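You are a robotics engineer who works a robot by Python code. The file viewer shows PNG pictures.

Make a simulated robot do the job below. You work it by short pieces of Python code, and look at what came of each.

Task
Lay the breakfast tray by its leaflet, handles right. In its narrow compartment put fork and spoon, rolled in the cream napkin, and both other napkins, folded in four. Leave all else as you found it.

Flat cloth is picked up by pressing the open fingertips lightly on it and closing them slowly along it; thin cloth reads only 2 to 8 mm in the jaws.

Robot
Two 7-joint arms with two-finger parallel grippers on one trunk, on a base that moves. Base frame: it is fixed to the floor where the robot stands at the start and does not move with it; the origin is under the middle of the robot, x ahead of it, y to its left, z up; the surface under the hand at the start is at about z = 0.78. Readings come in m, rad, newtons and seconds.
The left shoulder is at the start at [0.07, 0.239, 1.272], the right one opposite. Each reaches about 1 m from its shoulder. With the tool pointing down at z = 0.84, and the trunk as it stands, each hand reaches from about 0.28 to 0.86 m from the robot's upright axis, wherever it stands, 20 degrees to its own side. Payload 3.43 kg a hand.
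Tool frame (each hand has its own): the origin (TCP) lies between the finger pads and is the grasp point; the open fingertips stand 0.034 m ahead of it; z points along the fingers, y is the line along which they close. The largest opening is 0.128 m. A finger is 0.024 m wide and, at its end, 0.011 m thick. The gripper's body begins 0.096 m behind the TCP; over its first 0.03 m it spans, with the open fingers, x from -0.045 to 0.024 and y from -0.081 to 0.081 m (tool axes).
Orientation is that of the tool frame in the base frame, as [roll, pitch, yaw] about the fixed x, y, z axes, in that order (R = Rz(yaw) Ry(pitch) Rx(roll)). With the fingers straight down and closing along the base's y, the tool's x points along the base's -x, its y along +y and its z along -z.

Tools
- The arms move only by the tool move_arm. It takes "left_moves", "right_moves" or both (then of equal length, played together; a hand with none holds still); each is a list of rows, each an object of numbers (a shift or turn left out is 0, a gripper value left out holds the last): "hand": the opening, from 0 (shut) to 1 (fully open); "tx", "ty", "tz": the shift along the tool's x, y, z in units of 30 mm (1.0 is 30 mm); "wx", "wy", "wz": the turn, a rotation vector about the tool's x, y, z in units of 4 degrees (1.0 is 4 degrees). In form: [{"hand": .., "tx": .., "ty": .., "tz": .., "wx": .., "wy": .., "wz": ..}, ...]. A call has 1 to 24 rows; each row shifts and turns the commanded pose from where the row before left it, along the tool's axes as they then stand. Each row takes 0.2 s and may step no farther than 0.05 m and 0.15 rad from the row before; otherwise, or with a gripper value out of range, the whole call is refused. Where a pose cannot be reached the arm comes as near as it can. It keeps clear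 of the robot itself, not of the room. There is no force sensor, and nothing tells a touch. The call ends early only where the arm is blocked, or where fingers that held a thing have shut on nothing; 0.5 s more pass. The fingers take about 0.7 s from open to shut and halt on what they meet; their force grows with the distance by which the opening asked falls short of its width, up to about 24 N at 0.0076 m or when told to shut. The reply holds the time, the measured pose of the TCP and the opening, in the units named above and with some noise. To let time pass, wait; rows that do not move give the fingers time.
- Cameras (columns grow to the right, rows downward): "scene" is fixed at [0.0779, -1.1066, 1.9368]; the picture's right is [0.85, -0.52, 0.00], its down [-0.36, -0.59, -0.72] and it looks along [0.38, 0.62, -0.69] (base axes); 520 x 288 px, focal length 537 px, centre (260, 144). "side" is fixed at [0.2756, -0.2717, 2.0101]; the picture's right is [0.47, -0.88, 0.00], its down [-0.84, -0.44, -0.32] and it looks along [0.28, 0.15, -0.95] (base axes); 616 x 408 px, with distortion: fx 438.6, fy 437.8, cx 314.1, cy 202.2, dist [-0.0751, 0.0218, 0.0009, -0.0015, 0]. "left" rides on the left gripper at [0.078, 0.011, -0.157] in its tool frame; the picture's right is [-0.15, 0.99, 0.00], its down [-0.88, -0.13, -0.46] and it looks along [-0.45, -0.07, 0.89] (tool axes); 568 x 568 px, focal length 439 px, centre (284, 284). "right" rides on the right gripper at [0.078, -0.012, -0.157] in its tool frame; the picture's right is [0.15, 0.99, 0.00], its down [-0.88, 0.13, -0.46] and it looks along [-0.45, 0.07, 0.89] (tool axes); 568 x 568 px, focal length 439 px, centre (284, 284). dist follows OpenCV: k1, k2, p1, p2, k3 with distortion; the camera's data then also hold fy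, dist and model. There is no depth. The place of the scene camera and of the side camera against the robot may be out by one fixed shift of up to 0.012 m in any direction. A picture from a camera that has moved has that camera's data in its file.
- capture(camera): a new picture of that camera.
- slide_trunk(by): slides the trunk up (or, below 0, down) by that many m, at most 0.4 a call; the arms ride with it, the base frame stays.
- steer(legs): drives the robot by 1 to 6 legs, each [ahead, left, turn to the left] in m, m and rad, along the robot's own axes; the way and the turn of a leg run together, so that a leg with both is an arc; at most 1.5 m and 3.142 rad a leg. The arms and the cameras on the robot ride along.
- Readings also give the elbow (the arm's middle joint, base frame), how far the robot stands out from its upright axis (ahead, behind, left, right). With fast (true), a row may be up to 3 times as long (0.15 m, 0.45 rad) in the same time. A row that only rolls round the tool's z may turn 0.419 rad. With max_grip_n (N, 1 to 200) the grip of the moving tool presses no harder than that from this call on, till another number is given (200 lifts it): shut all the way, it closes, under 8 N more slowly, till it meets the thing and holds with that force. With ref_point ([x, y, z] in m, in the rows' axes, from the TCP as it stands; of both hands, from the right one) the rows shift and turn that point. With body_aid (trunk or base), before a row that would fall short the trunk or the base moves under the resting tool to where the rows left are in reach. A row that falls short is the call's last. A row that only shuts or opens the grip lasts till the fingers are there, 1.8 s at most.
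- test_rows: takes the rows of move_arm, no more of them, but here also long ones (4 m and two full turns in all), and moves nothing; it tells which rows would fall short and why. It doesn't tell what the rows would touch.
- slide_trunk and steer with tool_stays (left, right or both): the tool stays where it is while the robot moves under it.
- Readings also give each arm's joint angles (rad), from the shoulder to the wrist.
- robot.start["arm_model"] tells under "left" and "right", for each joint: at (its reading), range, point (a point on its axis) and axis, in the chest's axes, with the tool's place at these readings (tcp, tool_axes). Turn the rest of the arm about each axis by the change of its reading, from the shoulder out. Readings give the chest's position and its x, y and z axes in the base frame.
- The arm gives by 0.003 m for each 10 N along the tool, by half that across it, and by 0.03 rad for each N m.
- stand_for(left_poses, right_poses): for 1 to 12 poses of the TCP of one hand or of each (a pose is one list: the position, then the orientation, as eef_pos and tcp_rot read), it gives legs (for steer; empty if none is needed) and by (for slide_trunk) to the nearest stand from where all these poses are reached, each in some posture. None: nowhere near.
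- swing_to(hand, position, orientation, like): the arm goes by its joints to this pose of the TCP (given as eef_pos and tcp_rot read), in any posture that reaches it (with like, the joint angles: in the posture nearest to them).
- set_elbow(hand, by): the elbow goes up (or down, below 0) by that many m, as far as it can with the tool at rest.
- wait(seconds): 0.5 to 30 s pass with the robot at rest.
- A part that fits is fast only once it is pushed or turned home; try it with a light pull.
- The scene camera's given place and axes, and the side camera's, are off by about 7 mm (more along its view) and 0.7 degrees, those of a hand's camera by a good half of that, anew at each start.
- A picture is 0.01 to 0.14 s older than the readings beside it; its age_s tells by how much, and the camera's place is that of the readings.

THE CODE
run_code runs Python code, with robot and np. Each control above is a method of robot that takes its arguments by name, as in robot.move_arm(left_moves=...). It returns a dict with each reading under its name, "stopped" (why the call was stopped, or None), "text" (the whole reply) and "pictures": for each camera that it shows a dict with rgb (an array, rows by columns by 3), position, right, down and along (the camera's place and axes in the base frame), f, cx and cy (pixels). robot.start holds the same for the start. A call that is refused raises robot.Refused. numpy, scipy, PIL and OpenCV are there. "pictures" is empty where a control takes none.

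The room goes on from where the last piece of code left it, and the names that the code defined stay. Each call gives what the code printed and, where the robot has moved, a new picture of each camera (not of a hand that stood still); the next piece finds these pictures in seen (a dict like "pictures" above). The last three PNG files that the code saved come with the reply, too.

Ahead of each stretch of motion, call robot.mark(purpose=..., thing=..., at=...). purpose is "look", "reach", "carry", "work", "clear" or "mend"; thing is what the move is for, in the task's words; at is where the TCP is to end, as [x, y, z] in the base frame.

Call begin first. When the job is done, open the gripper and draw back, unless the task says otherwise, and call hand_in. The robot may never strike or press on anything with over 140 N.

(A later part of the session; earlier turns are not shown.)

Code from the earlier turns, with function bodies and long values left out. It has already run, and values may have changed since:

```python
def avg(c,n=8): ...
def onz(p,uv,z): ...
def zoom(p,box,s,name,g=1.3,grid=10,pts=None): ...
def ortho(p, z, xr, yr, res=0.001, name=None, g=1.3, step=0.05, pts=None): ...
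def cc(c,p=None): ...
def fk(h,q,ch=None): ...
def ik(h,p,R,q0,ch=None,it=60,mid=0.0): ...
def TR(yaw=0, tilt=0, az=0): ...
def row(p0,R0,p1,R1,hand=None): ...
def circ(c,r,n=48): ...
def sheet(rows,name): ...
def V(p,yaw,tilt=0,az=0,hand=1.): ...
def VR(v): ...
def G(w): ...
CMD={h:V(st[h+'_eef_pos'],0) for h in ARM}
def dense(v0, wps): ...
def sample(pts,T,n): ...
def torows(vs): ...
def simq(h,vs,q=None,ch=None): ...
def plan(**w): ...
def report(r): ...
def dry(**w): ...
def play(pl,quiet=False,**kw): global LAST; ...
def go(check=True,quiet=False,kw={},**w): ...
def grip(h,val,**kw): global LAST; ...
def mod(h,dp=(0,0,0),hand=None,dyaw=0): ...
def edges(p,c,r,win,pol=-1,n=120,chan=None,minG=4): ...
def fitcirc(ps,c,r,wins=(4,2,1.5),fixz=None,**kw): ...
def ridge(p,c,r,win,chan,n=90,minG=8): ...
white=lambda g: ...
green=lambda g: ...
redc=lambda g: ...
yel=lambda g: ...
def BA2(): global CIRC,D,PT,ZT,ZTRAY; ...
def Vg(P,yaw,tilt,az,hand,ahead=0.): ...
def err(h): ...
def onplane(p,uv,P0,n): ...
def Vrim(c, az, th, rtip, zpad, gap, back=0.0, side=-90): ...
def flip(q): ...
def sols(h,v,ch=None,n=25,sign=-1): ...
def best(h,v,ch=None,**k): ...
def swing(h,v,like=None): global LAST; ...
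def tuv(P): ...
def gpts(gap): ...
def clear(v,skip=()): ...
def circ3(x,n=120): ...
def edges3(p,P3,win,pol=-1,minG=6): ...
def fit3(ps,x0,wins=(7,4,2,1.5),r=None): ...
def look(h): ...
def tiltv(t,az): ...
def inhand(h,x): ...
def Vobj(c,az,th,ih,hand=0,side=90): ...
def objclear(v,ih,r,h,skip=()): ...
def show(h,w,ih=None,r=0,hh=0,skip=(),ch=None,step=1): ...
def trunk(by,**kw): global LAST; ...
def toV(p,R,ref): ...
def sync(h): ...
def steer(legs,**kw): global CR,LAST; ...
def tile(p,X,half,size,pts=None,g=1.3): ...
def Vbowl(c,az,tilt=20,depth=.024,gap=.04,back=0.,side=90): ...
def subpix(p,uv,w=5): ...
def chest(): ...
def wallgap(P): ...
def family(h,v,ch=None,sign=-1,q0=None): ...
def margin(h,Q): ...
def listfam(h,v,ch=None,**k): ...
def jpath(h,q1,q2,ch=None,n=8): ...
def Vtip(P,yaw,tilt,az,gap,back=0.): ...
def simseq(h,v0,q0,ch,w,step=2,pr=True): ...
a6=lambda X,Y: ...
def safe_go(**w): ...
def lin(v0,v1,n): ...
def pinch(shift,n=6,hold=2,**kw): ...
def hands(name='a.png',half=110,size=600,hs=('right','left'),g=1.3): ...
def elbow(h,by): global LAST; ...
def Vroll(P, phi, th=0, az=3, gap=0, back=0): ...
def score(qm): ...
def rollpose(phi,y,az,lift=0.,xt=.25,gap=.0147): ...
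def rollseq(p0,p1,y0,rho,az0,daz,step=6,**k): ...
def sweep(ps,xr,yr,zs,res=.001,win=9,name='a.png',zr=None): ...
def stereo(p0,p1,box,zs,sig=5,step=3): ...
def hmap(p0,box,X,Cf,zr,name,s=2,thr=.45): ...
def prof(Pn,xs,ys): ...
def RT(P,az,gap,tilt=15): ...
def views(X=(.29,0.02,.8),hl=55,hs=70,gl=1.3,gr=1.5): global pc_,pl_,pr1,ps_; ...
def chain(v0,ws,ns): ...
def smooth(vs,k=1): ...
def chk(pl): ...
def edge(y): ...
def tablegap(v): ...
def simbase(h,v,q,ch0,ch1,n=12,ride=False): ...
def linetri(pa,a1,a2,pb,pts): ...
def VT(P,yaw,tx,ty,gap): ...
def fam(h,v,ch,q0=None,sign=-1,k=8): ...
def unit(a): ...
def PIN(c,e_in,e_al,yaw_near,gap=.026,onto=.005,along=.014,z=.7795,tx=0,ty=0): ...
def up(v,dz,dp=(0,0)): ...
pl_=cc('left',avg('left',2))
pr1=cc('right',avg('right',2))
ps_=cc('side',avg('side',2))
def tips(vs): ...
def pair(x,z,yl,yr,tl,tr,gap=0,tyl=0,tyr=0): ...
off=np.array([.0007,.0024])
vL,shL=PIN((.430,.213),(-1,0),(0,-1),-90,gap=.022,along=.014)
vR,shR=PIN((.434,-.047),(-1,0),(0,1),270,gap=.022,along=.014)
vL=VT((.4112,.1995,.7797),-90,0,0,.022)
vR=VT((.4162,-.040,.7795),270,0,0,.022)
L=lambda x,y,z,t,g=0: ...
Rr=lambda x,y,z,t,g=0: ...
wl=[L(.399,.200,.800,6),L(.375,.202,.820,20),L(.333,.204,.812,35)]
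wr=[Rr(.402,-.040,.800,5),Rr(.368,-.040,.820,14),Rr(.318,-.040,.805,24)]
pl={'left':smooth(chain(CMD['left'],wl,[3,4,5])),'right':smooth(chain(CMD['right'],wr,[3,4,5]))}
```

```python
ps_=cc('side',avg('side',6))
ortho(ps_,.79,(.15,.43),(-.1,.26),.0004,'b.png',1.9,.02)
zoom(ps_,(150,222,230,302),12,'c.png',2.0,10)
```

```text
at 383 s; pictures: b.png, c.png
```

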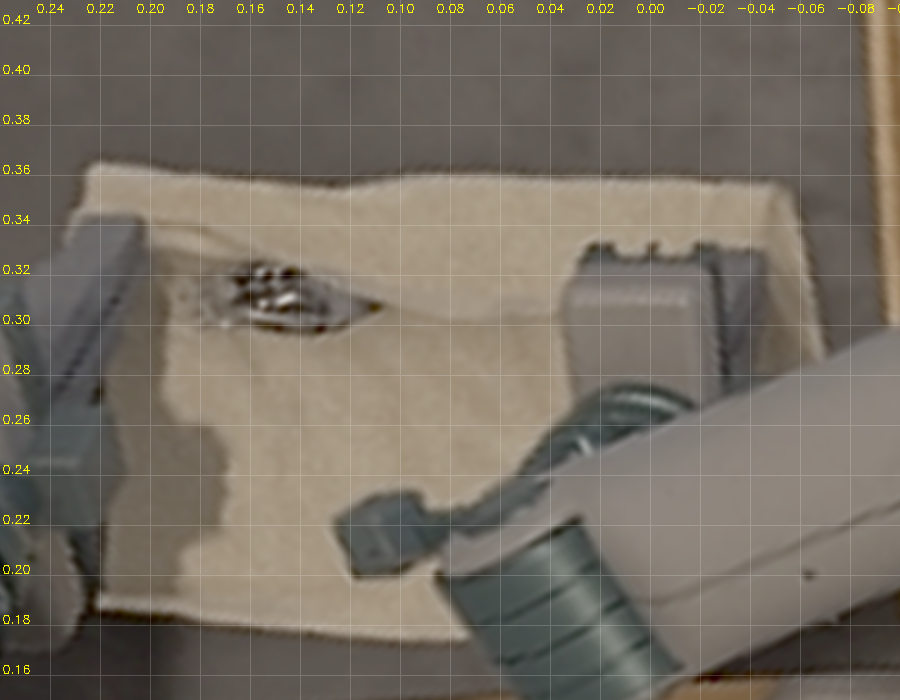

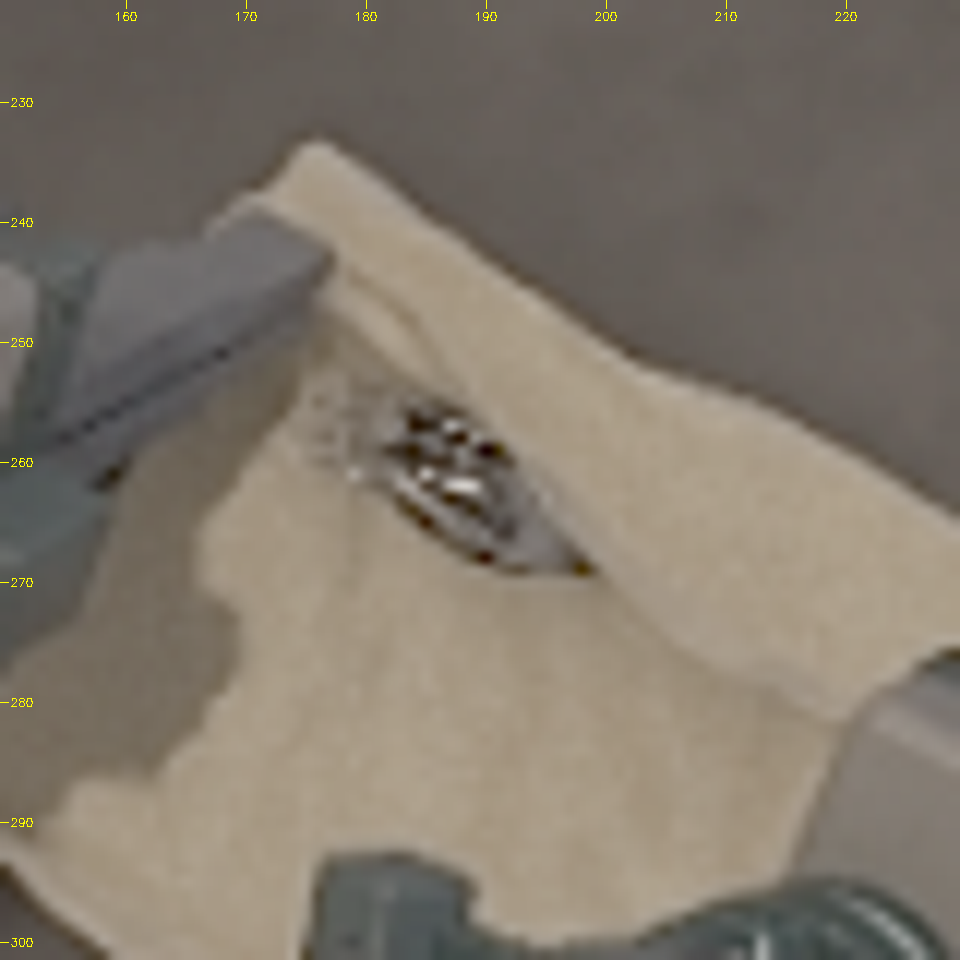

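```python
wl=[L(.303,.206,.806,40)]
wr=[Rr(.293,-.041,.798,26)]
pl={'left':smooth(chain(CMD['left'],wl,[4])),'right':smooth(chain(CMD['right'],wr,[4]))}
if chk(pl):
    robot.mark(purpose='work',thing='cream napkin',at=[float(a) for a in wl[-1][:3]])
    play(pl)
    views((.31,.08,.79),hl=70,hs=60)
    ortho(ps_,.79,(.15,.43),(-.1,.26),.0004,'b.png',1.9,.02)
```

```text
every row is in reach
left ik 0.0 q [-0.33  0.36 -0.19  2.14  0.02 -1.07 -1.19] dq 0.04 wall 0.152 step 0.008 0.022 ('wall', 199.1, 'zf', 0.8009, 'zb', 0.8644) zb 0.8644
right ik 0.0002 q [ 1.11  0.11 -2.11  1.88 -2.64  1.44  0.55] dq 0.02 wall 0.824 step 0.007 0.009 ('rim3', 38.2, 'zf', 0.8026, 'zb', 0.8977) zb 0.8868
left [0.2818 0.2064 0.8326] err mm [0.7 0.4 0.6] deg [-0.2  0.1 -0.2] gap 0.0021 q [-0.33  0.36 -0.18  2.15  0.04 -1.07 -1.2 ] elb [-0.193, 0.308, 0.991]
right [ 0.2792 -0.0391  0.8291] err mm [1.1 1.9 0.5] deg [-0.   0.2  0.3] gap 0.0023 q [ 1.11  0.1  -2.11  1.88 -2.64  1.44  0.55] elb [0.288, -0.33, 1.176]
t 384.0 chest [-0.1568, -0.0744, 1.3823] stopped None
at 384 s; pictures: scene, right, left, side, a.png, b.png
```

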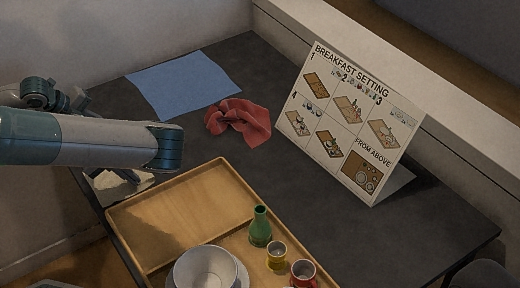

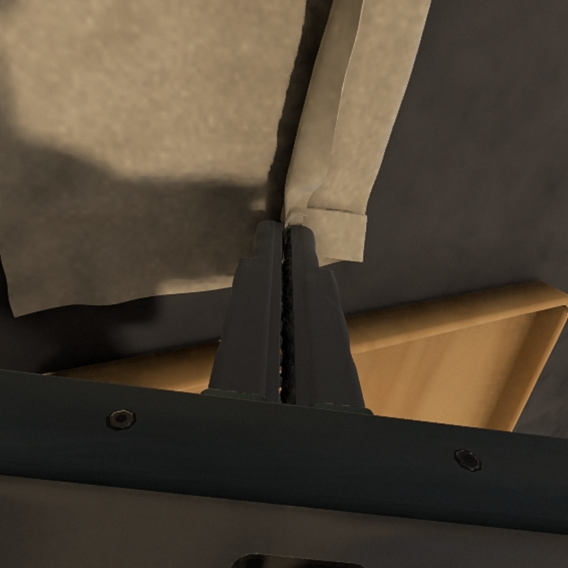

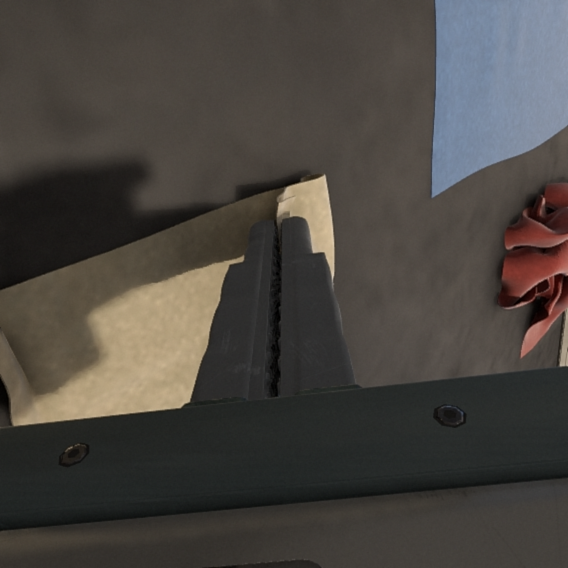

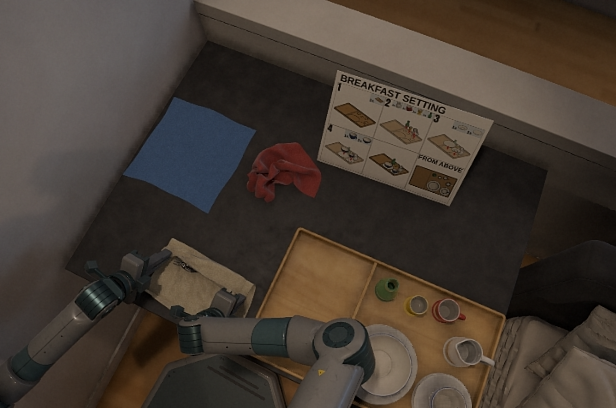

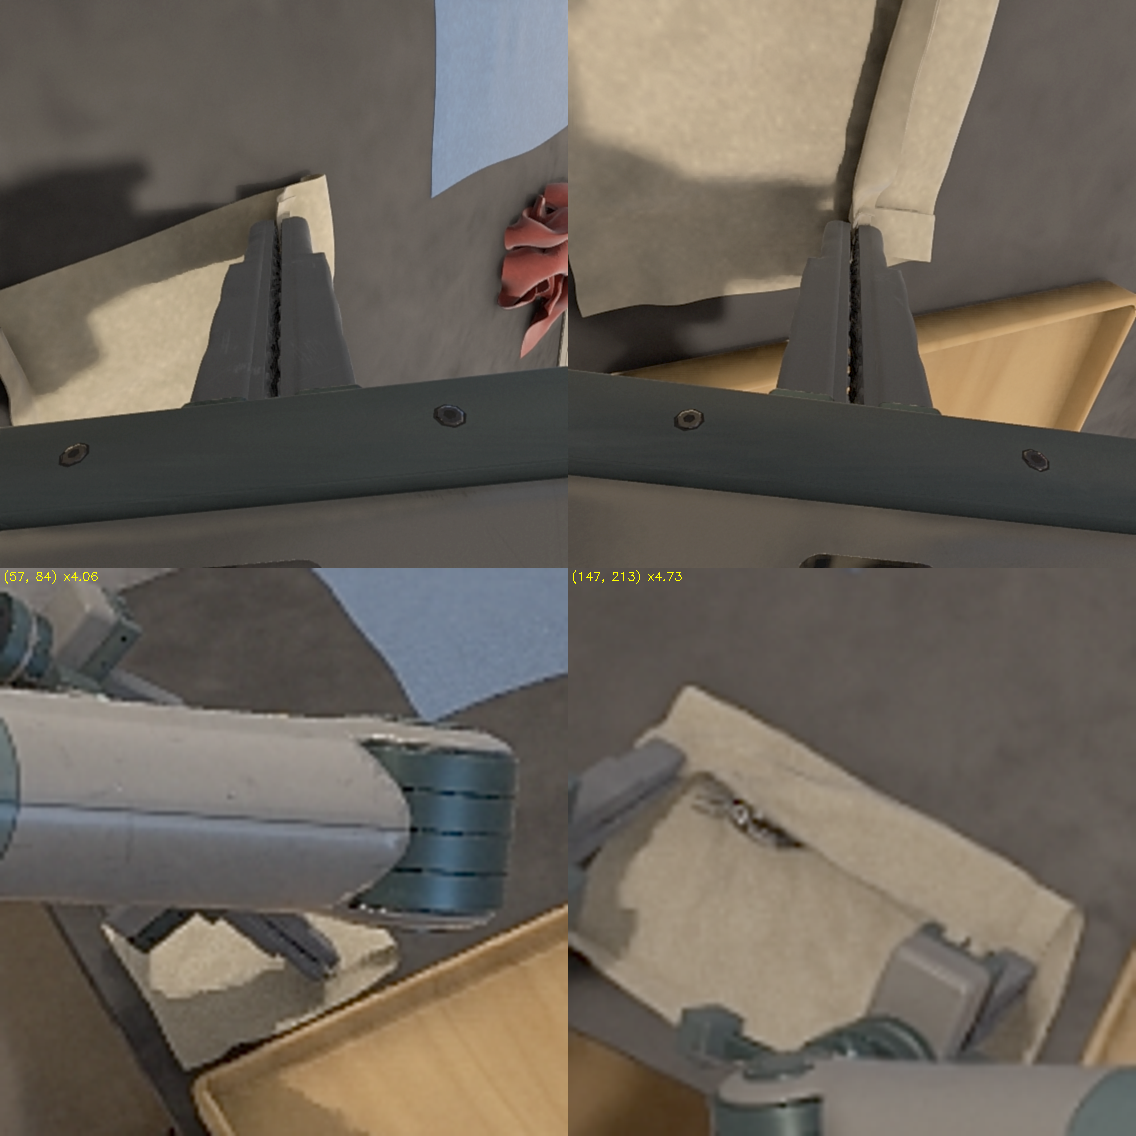

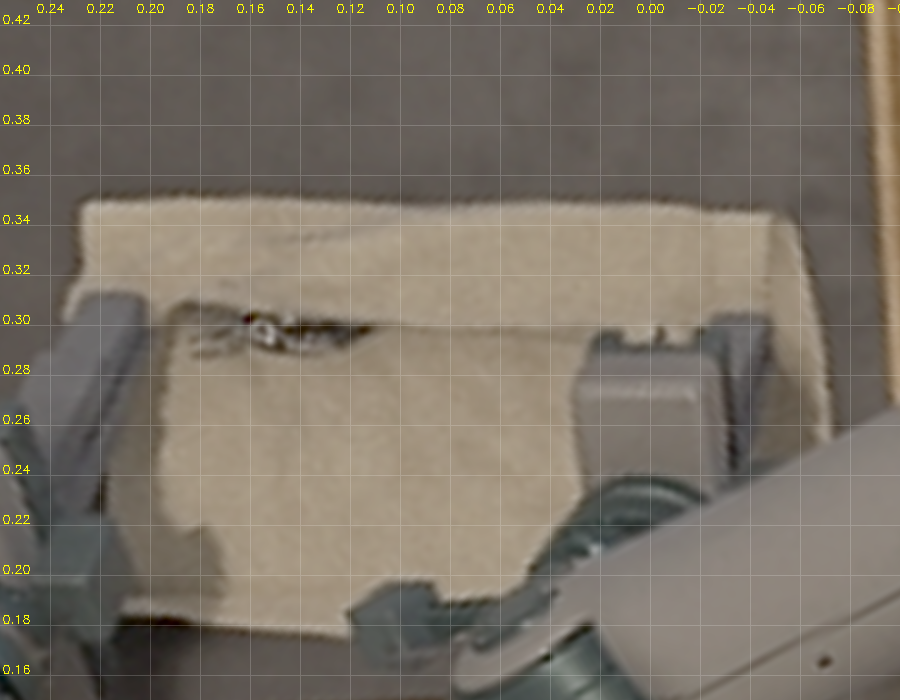

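```python
wl=[L(.298,.206,.820,41),L(.279,.206,.812,42)]
wr=[Rr(.290,-.041,.804,26),Rr(.283,-.041,.797,26)]
pl={'left':smooth(chain(CMD['left'],wl,[2,3])),'right':smooth(chain(CMD['right'],wr,[2,3]))}
if chk(pl):
    robot.mark(purpose='work',thing='cream napkin',at=[float(a) for a in wl[-1][:3]])
    play(pl)
    views((.31,.08,.79),hl=70,hs=60)
    ortho(ps_,.79,(.15,.43),(-.1,.26),.0004,'b.png',1.9,.02)
```

```text
every row is in reach
left ik 0.0001 q [-0.41  0.35 -0.17  2.19 -0.01 -1.01 -1.19] dq 0.02 wall 0.152 step 0.007 0.009 ('wall', 197.3, 'zf', 0.8066, 'zb', 0.8658) zb 0.8644
right ik 0.0 q [ 1.09  0.11 -2.12  1.89 -2.65  1.46  0.57] dq 0.01 wall 0.822 step 0.003 0.0 ('rim3', 38.7, 'zf', 0.7953, 'zb', 0.8868) zb 0.8858
left [0.2572 0.2066 0.8372] err mm [ 1.   0.6 -0.1] deg [-0.2  0.1 -0.1] gap 0.0021 q [-0.42  0.36 -0.16  2.19  0.   -1.01 -1.18] elb [-0.225, 0.309, 1.001]
right [ 0.2687 -0.0391  0.8277] err mm [0.6 1.9 0.1] deg [-0.   0.2  0.3] gap 0.0023 q [ 1.09  0.1  -2.11  1.89 -2.65  1.46  0.56] elb [0.285, -0.329, 1.171]
t 385.8 chest [-0.1568, -0.0743, 1.3823] stopped None
at 386 s; pictures: scene, right, left, side, a.png, b.png
```

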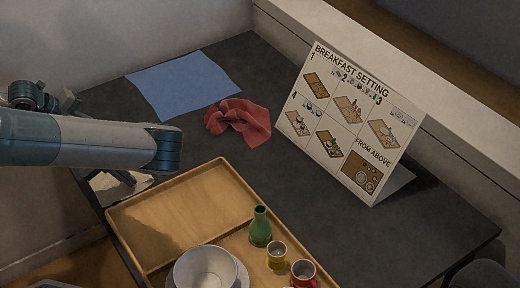

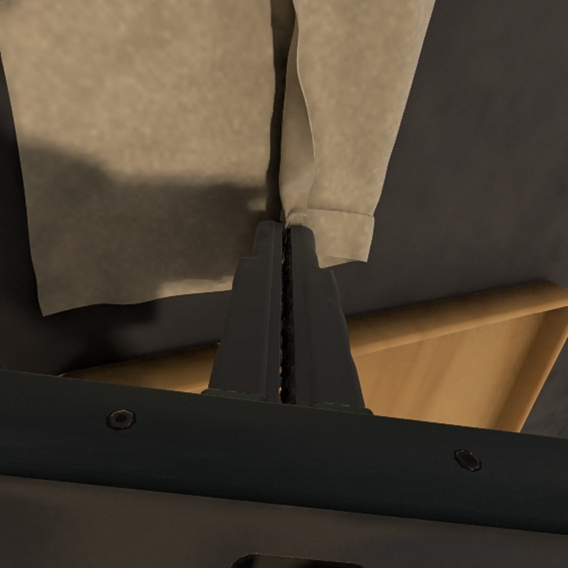

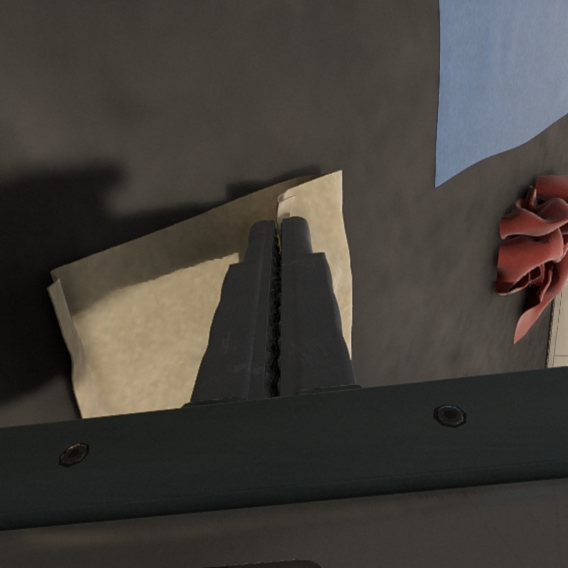

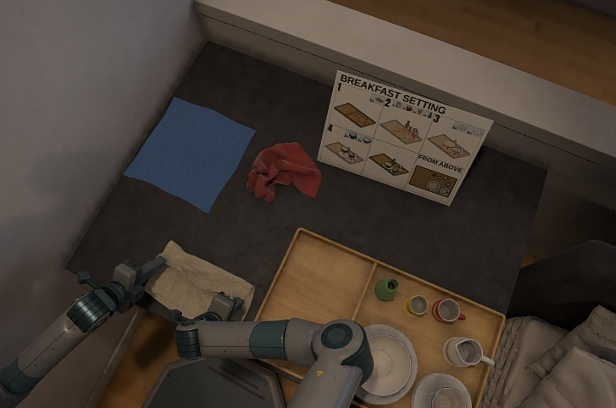

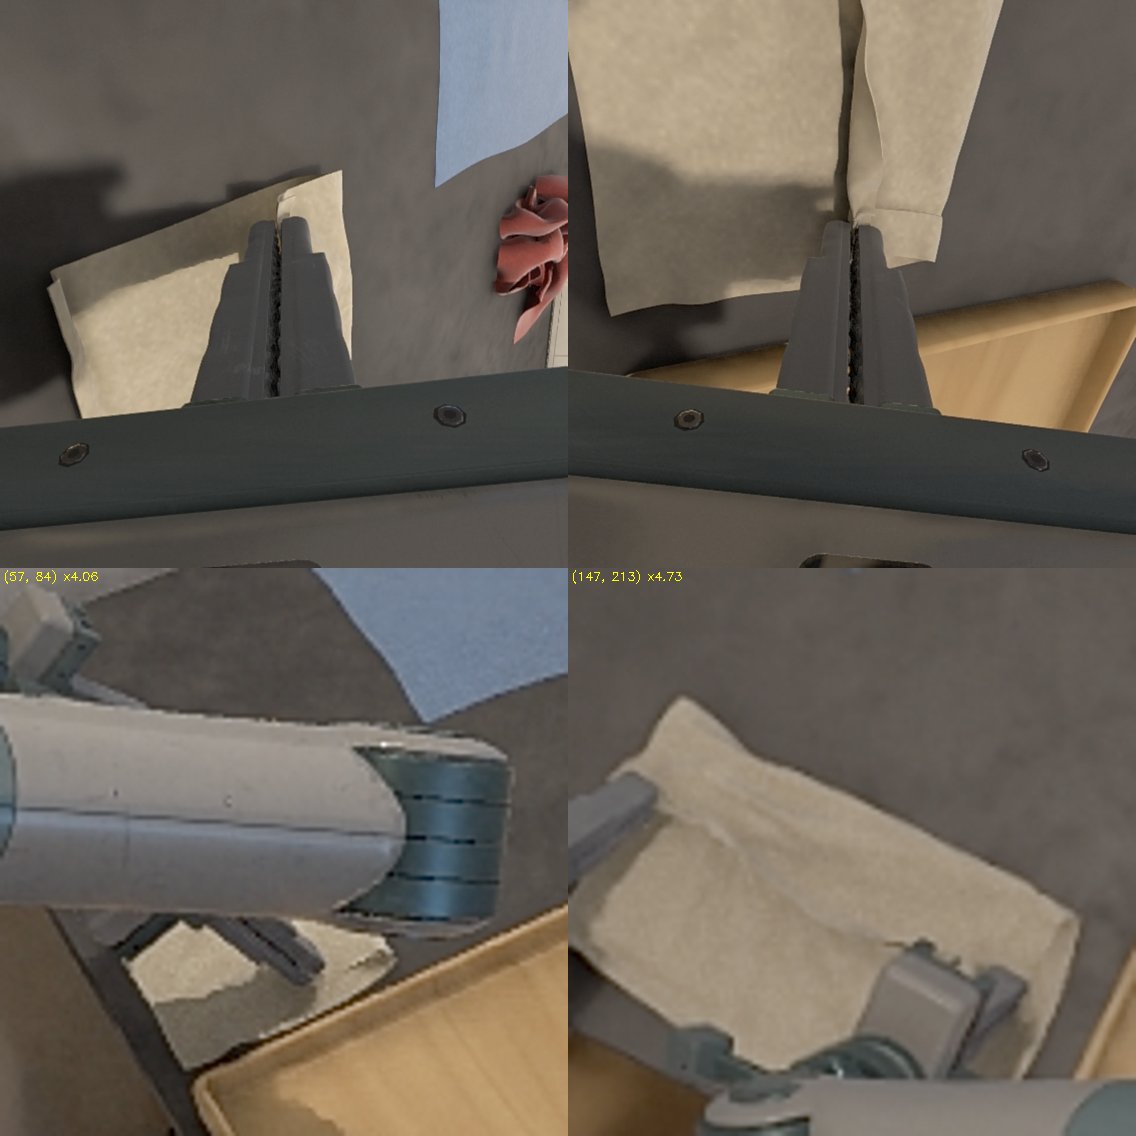

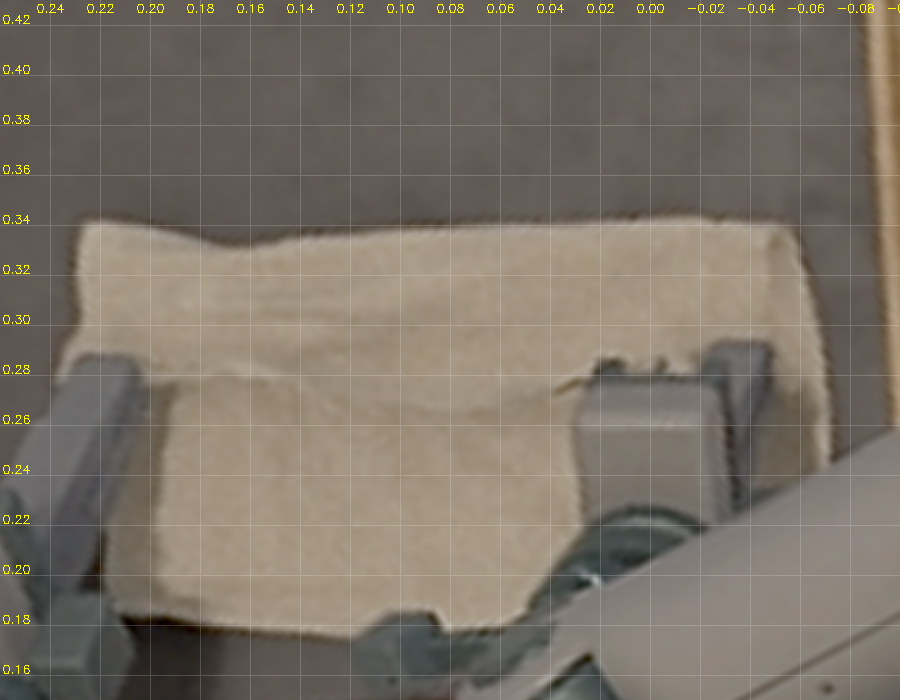

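```python
zoom(pl_,(30,250,130,430),5,'b.png',1.6,10)
zoom(pr1,(0,180,200,340),5,'c.png',2.0,10)
for uv in [(50,272),(48,287),(72,370),(82,417),(120,245),(200,217)]: print('L',uv,onz(pl_,uv,.779).round(4))
for uv in [(43,315),(28,240),(15,130),(2,50),(130,303),(230,291)]: print('R',uv,onz(pr1,uv,.779).round(4))
print(off)
```

```text
L (50, 272) [0.192  0.2192 0.779 ]
L (48, 287) [0.1893 0.2138 0.779 ]
L (72, 370) [0.1852 0.1757 0.779 ]
L (82, 417) [0.1813 0.1521 0.779 ]
L (120, 245) [0.2208 0.2197 0.779 ]
L (200, 217) [0.2608 0.2191 0.779 ]
R (43, 315) [ 0.1825 -0.0755  0.779 ]
R (28, 240) [ 0.18   -0.0402  0.779 ]
R (15, 130) [0.1798 0.0017 0.779 ]
R (2, 50) [0.1787 0.0267 0.779 ]
R (130, 303) [ 0.2185 -0.0732  0.779 ]
R (230, 291) [ 0.2679 -0.0712  0.779 ]
[0.0007 0.0024]
at 386 s; pictures: b.png, c.png
```

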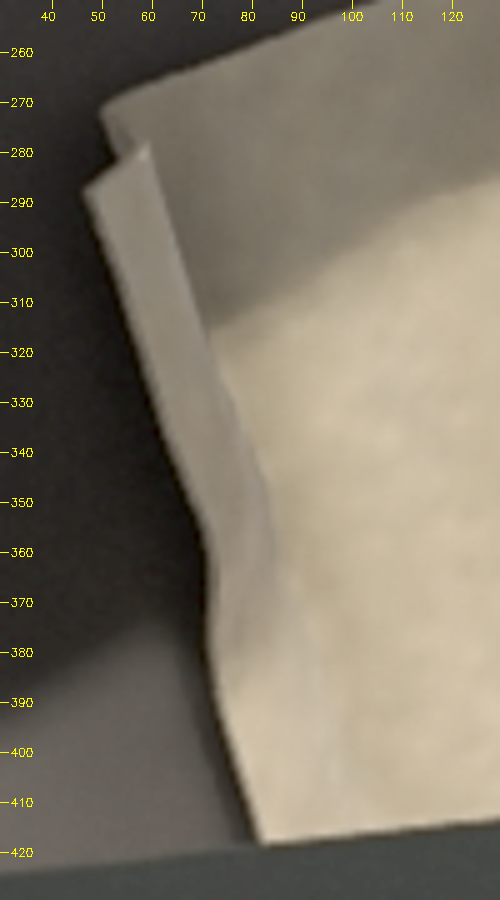

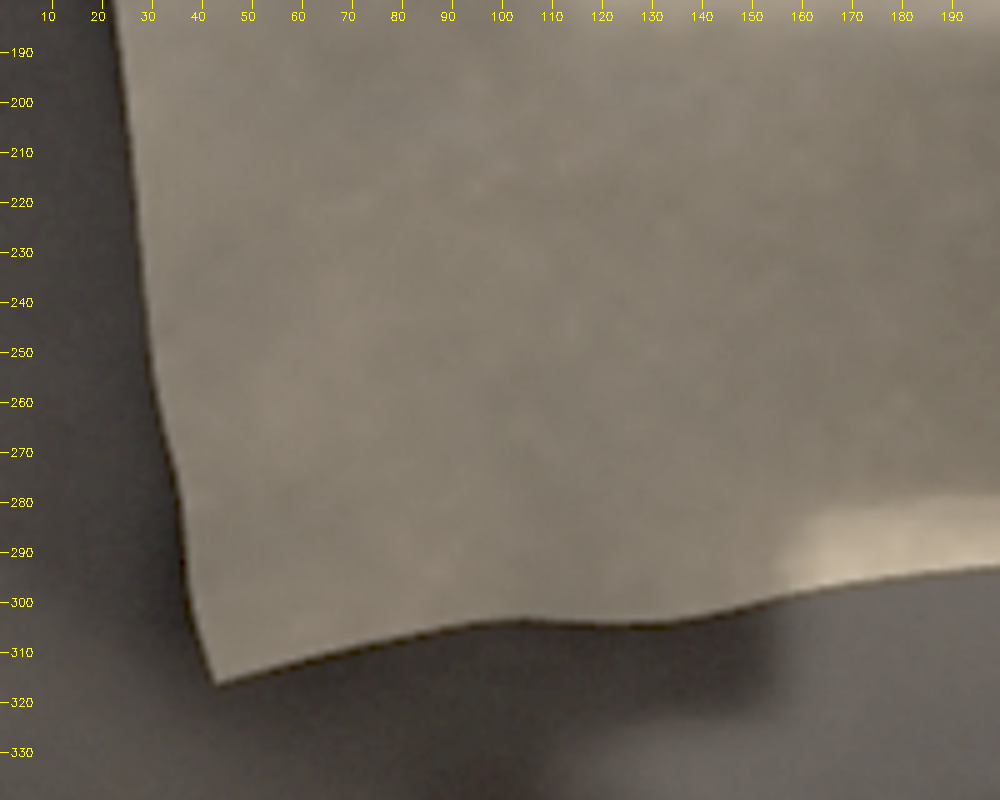

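```python
wl=[L(.273,.206,.813,42,.022),L(.245,.205,.835,32,.024),L(.195,.203,.815,5,.024),L(.189,.202,.797,0,.024)]
wr=[Rr(.277,-.041,.800,26,.022),Rr(.255,-.046,.828,20,.022),Rr(.200,-.059,.815,3,.022),Rr(.195,-.060,.797,0,.022)]
pl={'left':smooth(chain(CMD['left'],wl,[3,3,5,2])),'right':smooth(chain(CMD['right'],wr,[3,3,5,2]))}
print(chk(pl))
for h in pl:
    Q,E,EL=simq(h,pl[h]); print(h); print(np.c_[Q,E].round(2)[::2]); print([round(tablegap(v),3) for v in pl[h][::3]])
print([j['range'] for j in robot.start['arm_model']['left']['joints']] if 'joints' in robot.start['arm_model']['left'] else robot.start['arm_model']['left'])
```

```text
every row is in reach
left ik 0.0001 q [-0.14  0.37 -0.21  2.17  0.35 -1.92 -1.18] dq 0.12 wall 0.138 step 0.012 0.094 ('wall', 197.1, 'zf', 0.8023, 'zb', 0.8665) zb 0.8658
right ik 0.0 q [ 1.1   0.2  -2.01  1.93 -2.22  1.3   0.36] dq 0.05 wall 0.822 step 0.012 0.059 ('rim3', 24.9, 'zf', 0.799, 'zb', 0.927) zb 0.8858
True
left
[[-0.41  0.35 -0.17  2.19 -0.01 -1.01 -1.18  0.  ]
 [-0.42  0.35 -0.17  2.19 -0.01 -1.01 -1.18  0.  ]
 [-0.41  0.36 -0.17  2.24  0.02 -1.12 -1.18  0.  ]
 [-0.37  0.39 -0.17  2.31  0.09 -1.34 -1.19  0.  ]
 [-0.29  0.39 -0.18  2.31  0.19 -1.58 -1.18  0.  ]
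 [-0.21  0.39 -0.19  2.27  0.28 -1.79 -1.18  0.  ]
 [-0.16  0.38 -0.2   2.2   0.34 -1.9  -1.18  0.  ]]
[np.float64(0.088), np.float64(0.093), np.float64(0.133), np.float64(0.154), np.float64(0.156)]
right
[[ 1.09  0.11 -2.12  1.89 -2.65  1.46  0.57  0.  ]
 [ 1.09  0.11 -2.12  1.9  -2.65  1.47  0.57  0.  ]
 [ 1.11  0.12 -2.1   1.94 -2.61  1.48  0.57  0.  ]
 [ 1.13  0.14 -2.06  1.99 -2.52  1.48  0.55  0.  ]
 [ 1.13  0.16 -2.04  2.   -2.42  1.43  0.5   0.  ]
 [ 1.13  0.19 -2.01  1.99 -2.31  1.37  0.45  0.  ]
 [ 1.11  0.2  -2.01  1.96 -2.23  1.32  0.39  0.  ]]
[np.float64(0.108), np.float64(0.114), np.float64(0.148), np.float64(0.16), np.float64(0.157)]
{'at': [1.19014, 0.50108, -0.87266, 1.48266, 1.15279, -2.01324, 0.76742], 'range': [[-1.15192, 2.96706], [-0.40143, 2.56563], [-2.56563, 2.56563], [0.03491, 2.51327], [-2.86234, 2.86234], [-2.00713, 2.00713], [-3.00197, 3.00197]], 'point': [[0.066, 0.1647, 0.0004], [0.066, 0.2408, 0.0003], [0.1708, 0.3025, -0.0413], [0.4341, 0.4246, -0.1233], [0.5288, 0.3746, -0.0886], [0.6773, 0.2312, 0.0103], [0.6776, 0.2312, -0.0447]], 'axis': [[0.0, -1.0, 0.0011], [0.3687, 0.001, 0.9296], [-0.8153, -0.48, 0.3239], [0.0047, -0.5647, -0.8253], [-0.6485, 0.6265, -0.4324], [-0.6938, -0.7202, -0.0029], [-0.0054, 0.0011, 1.0]], 'slides': [False, False, False, False, False, False, False], 'tcp': [0.6786, 0.231, -0.2257], 'tool_axes': [[-1.0, -0.0008, -0.0054], [-0.0008, 1.0, -0.0011], [0.0054, -0.0011, -1.0]]}
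at 386 s; pictures: scene, side
```

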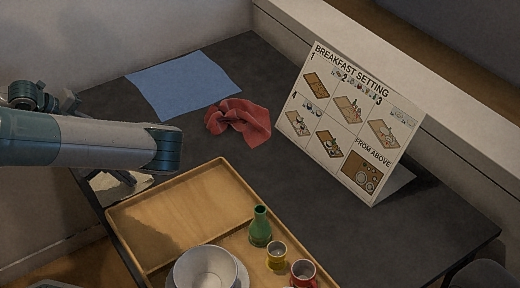

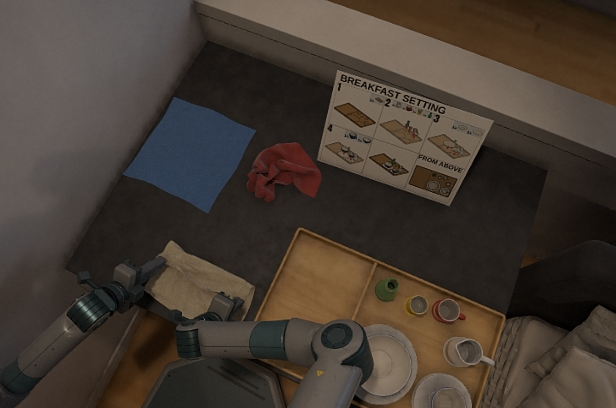

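```python
pl={'left':smooth(chain(CMD['left'],[wl[0]]+wl,[3,1,3,5,2])),'right':smooth(chain(CMD['right'],[wr[0]]+wr,[3,1,3,5,2]))}
robot.mark(purpose='reach',thing='cream napkin',at=[float(a) for a in wl[-1][:3]])
play(pl)
views((.27,.08,.79),hl=70,hs=60)
ortho(ps_,.79,(.15,.43),(-.1,.26),.0004,'b.png',1.9,.02)
```

```text
left [0.1895 0.2027 0.8316] err mm [0.5 0.7 0.6] deg [-0.2  0.2  0. ] gap 0.0231 q [-0.15  0.38 -0.2   2.17  0.36 -1.92 -1.18] elb [-0.119, 0.317, 0.983]
right [ 0.1956 -0.0587  0.8305] err mm [ 0.6  1.3 -0.5] deg [-0.3 -0.   0.2] gap 0.0204 q [ 1.1   0.19 -2.01  1.93 -2.22  1.31  0.37] elb [0.285, -0.365, 1.176]
t 389.1 chest [-0.1559, -0.0745, 1.3829] stopped None
at 389 s; pictures: scene, right, left, side, a.png, b.png
```

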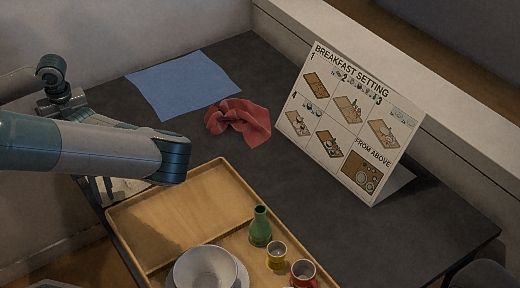

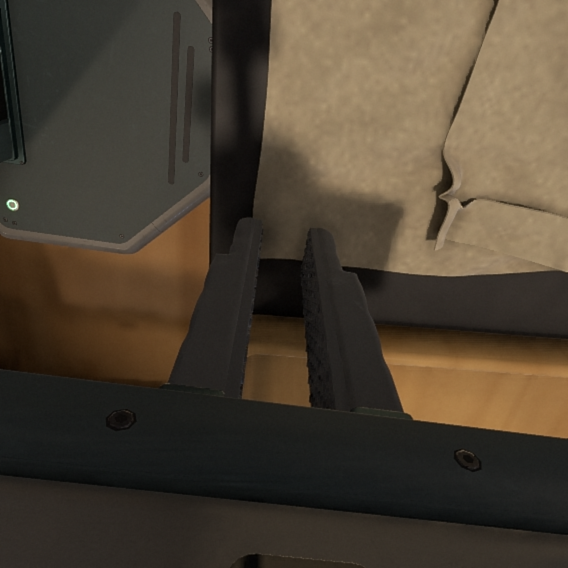

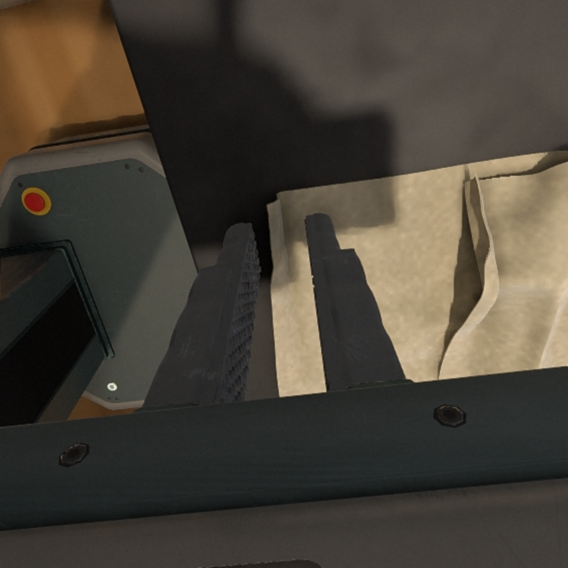

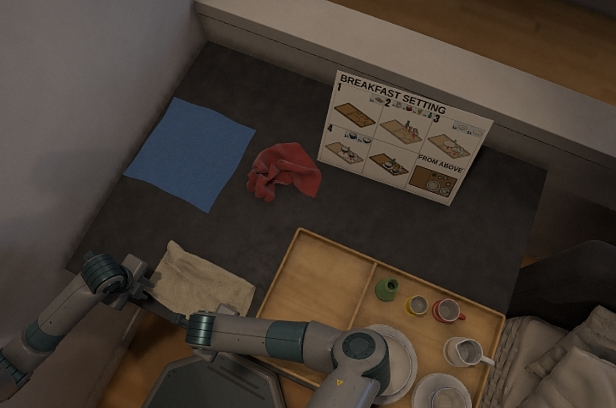

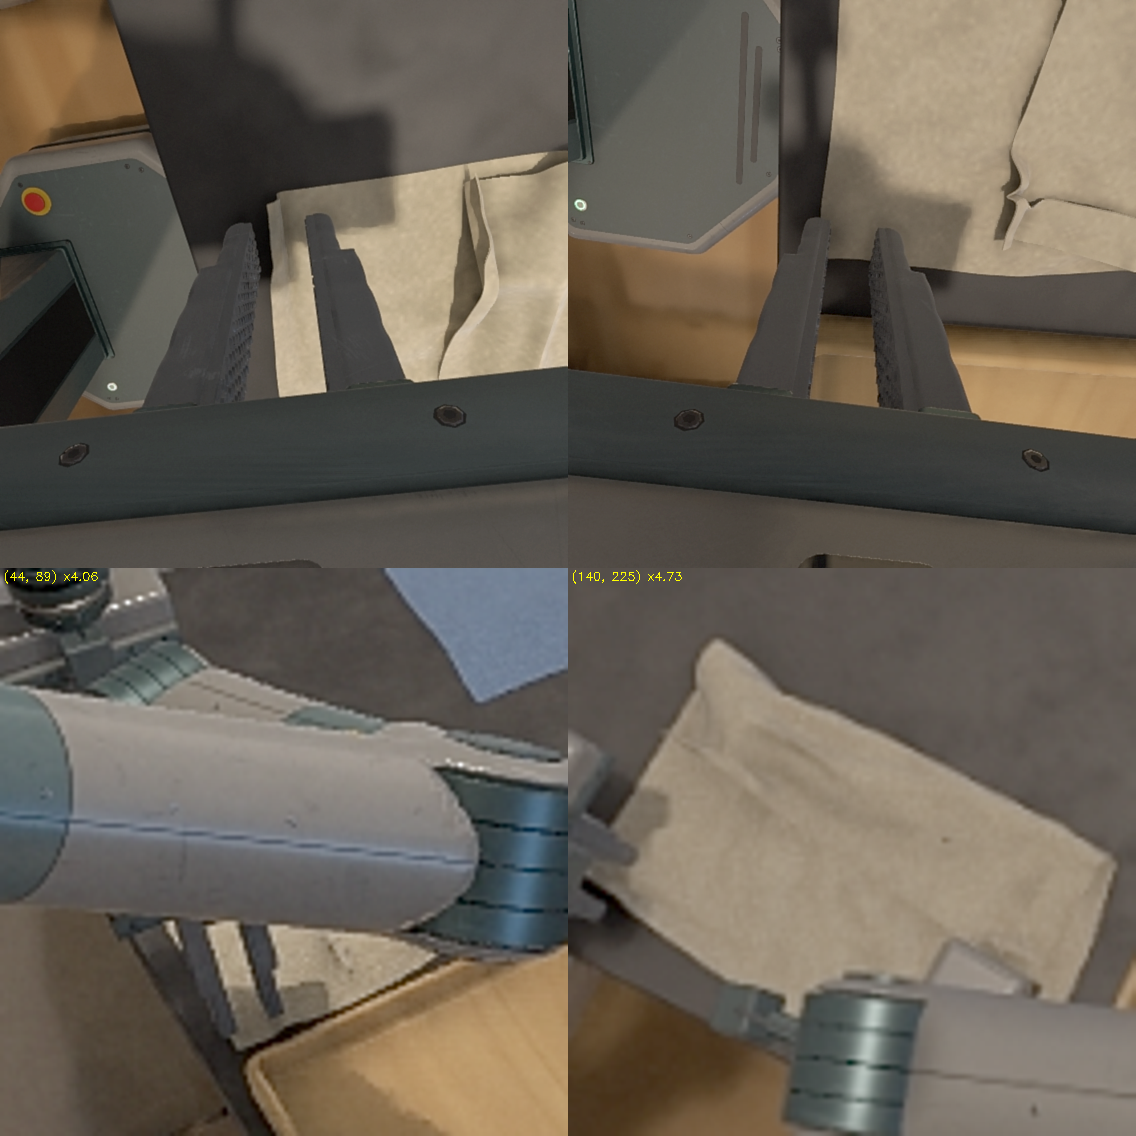

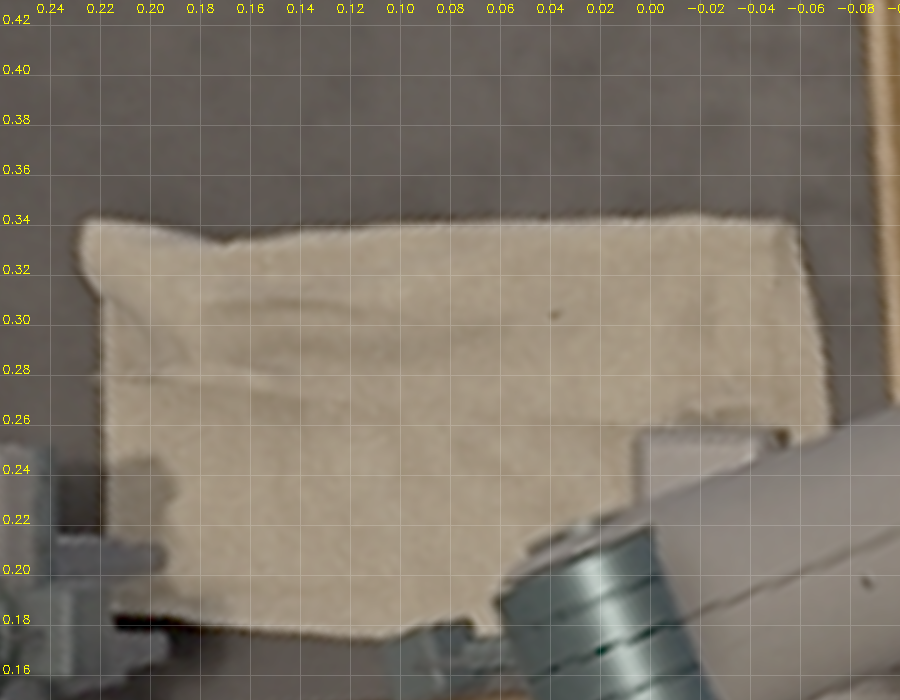

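```python
zoom(pl_,(220,170,340,300),7,'b.png',1.6,10)
for uv in [(278,192),(268,204),(280,200),(290,270),(273,290),(278,395)]: print('L',uv,onz(pl_,uv,.779).round(4),onz(pl_,uv,.788).round(4))
for uv in [(254,215),(262,130),(270,10),(280,259),(400,273),(437,248),(443,150),(497,2)]: print('R',uv,onz(pr1,uv,.779).round(4))
for uv in [(467,170),(440,378),(485,295)]: print('L flap',uv,onz(pl_,uv,.781).round(4))
l0=L(.196,.202,.7795,0); r0=Rr(.205,-.060,.7795,0)
wl=[L(.203,.203,.803,2),L(.238,.205,.840,10),L(.30,.206,.858,8),L(.355,.206,.845,0),L(.388,.206,.815,-8)]
wr=[Rr(.212,-.060,.803,0),Rr(.246,-.058,.840,0),Rr(.31,-.054,.858,-6),Rr(.37,-.052,.84,-16),Rr(.405,-.052,.805,-25)]
for h,v0,w in [('left',l0,wl),('right',r0,wr)]:
    vs=smooth(chain(CMD[h],[v0]+w,[2,2,3,4,4,3])); Q,E,EL=simq(h,vs); print(h); print(np.c_[Q,E].round(2)[::2],wallgap(EL).min(),min((clear(v) for v in vs),key=lambda c:c[1]))
```

```text
L (278, 192) [0.19   0.2204 0.779 ] [0.1904 0.2228 0.788 ]
L (268, 204) [0.1844 0.2153 0.779 ] [0.1851 0.2179 0.788 ]
L (280, 200) [0.1904 0.2164 0.779 ] [0.1908 0.219  0.788 ]
L (290, 270) [0.1903 0.179  0.779 ] [0.1908 0.1832 0.788 ]
L (273, 290) [0.1799 0.1686 0.779 ] [0.1808 0.1732 0.788 ]
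L (278, 395) [0.1724 0.0972 0.779 ] [0.1736 0.105  0.788 ]
R (254, 215) [ 0.1807 -0.0513  0.779 ]
R (262, 130) [ 0.1792 -0.011   0.779 ]
R (270, 10) [0.1762 0.0352 0.779 ]
R (280, 259) [ 0.1971 -0.0728  0.779 ]
R (400, 273) [ 0.2609 -0.0708  0.779 ]
R (437, 248) [ 0.2756 -0.0539  0.779 ]
R (443, 150) [ 0.2628 -0.0065  0.779 ]
R (497, 2) [0.2655 0.0523 0.779 ]
L flap (467, 170) [0.2778 0.2193 0.781 ]
L flap (440, 378) [0.2685 0.0987 0.781 ]
L flap (485, 295) [0.2907 0.1515 0.781 ]
left
[[-0.14  0.38 -0.21  2.17  0.35 -1.92 -1.18  0.  ]
 [-0.14  0.37 -0.22  2.12  0.34 -1.88 -1.19  0.  ]
 [-0.13  0.38 -0.21  2.17  0.35 -1.89 -1.18  0.  ]
 [-0.11  0.38 -0.19  2.22  0.33 -1.88 -1.18  0.  ]
 [-0.06  0.38 -0.19  2.22  0.34 -1.9  -1.18  0.  ]
 [ 0.04  0.37 -0.2   2.15  0.36 -1.94 -1.19  0.  ]
 [ 0.13  0.35 -0.21  2.05  0.39 -1.98 -1.21  0.  ]
 [ 0.24  0.36 -0.26  1.91  0.44 -1.99 -1.19  0.  ]
 [ 0.33  0.35 -0.3   1.74  0.47 -1.99 -1.21  0.  ]
 [ 0.42  0.32 -0.33  1.53  0.48 -1.97 -1.25  0.  ]] 0.14668354796985272 ('wall', 202.4, 'zf', 0.8383, 'zb', 0.9561)
right
[[ 1.1   0.2  -2.01  1.93 -2.22  1.3   0.36  0.  ]
 [ 1.09  0.2  -2.01  1.89 -2.22  1.27  0.33  0.  ]
 [ 1.12  0.21 -1.99  1.91 -2.18  1.28  0.32  0.  ]
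 [ 1.17  0.22 -1.96  1.91 -2.12  1.29  0.29  0.  ]
 [ 1.21  0.22 -1.93  1.86 -2.02  1.28  0.2   0.  ]
 [ 1.24  0.22 -1.89  1.75 -1.89  1.26  0.05  0.  ]
 [ 1.25  0.2  -1.86  1.6  -1.76  1.26 -0.12  0.  ]
 [ 1.23  0.16 -1.83  1.39 -1.63  1.28 -0.32  0.  ]
 [ 1.19  0.09 -1.8   1.12 -1.51  1.34 -0.54  0.  ]
 [ 1.13 -0.05 -1.77  0.71 -1.42  1.44 -0.81  0.  ]] 0.7523929687559794 ('rim3', 20.5, 'zf', 0.8024, 'zb', 0.8958)
at 389 s; pictures: b.png
```

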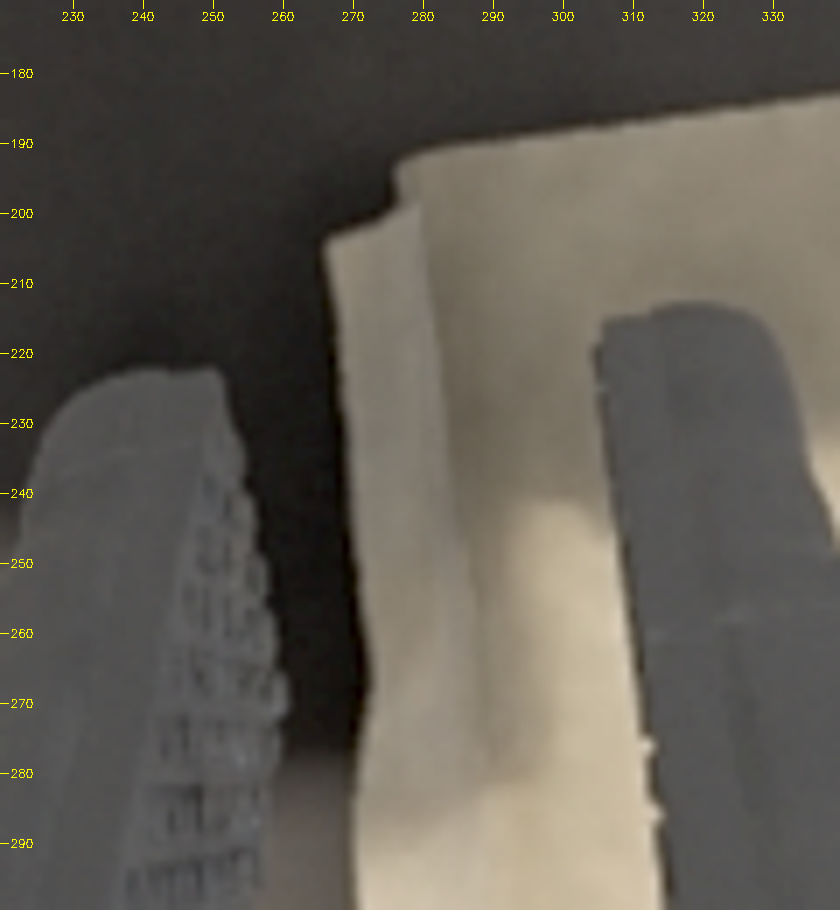

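```python
a=L(.1865,.202,.7795,0,.024); b=Rr(.195,-.060,.7795,0,.022)
robot.mark(purpose='reach',thing='cream napkin',at=[float(x) for x in a[:3]])
pl={'left':np.vstack([lin(CMD['left'],a,3),a]),'right':np.vstack([lin(CMD['right'],b,3),b])}
a2=a.copy(); a2[0]+=.008; a2[6]=0; b2=b.copy(); b2[0]+=.009; b2[6]=0
pl={'left':np.vstack([pl['left'],lin(a,a2,6)[1:],a2,a2]),'right':np.vstack([pl['right'],lin(b,b2,6)[1:],b2,b2])}
play(pl,max_grip_n=8)
hands()
```

```text
left [0.195  0.2025 0.816 ] err mm [0.5 0.5 2.5] deg [ 0.1 -0.2  0.1] gap 0.0034 q [-0.14  0.38 -0.22  2.13  0.35 -1.87 -1.18] elb [-0.118, 0.316, 0.982]
right [ 0.2035 -0.0583  0.8152] err mm [-0.5  1.7  1.7] deg [-0.2  0.3  0.2] gap 0.0021 q [ 1.08  0.19 -2.01  1.88 -2.22  1.27  0.33] elb [0.281, -0.365, 1.17]
t 391.6 chest [-0.1574, -0.0751, 1.383] stopped None
at 392 s; pictures: scene, right, left, side, a.png
```

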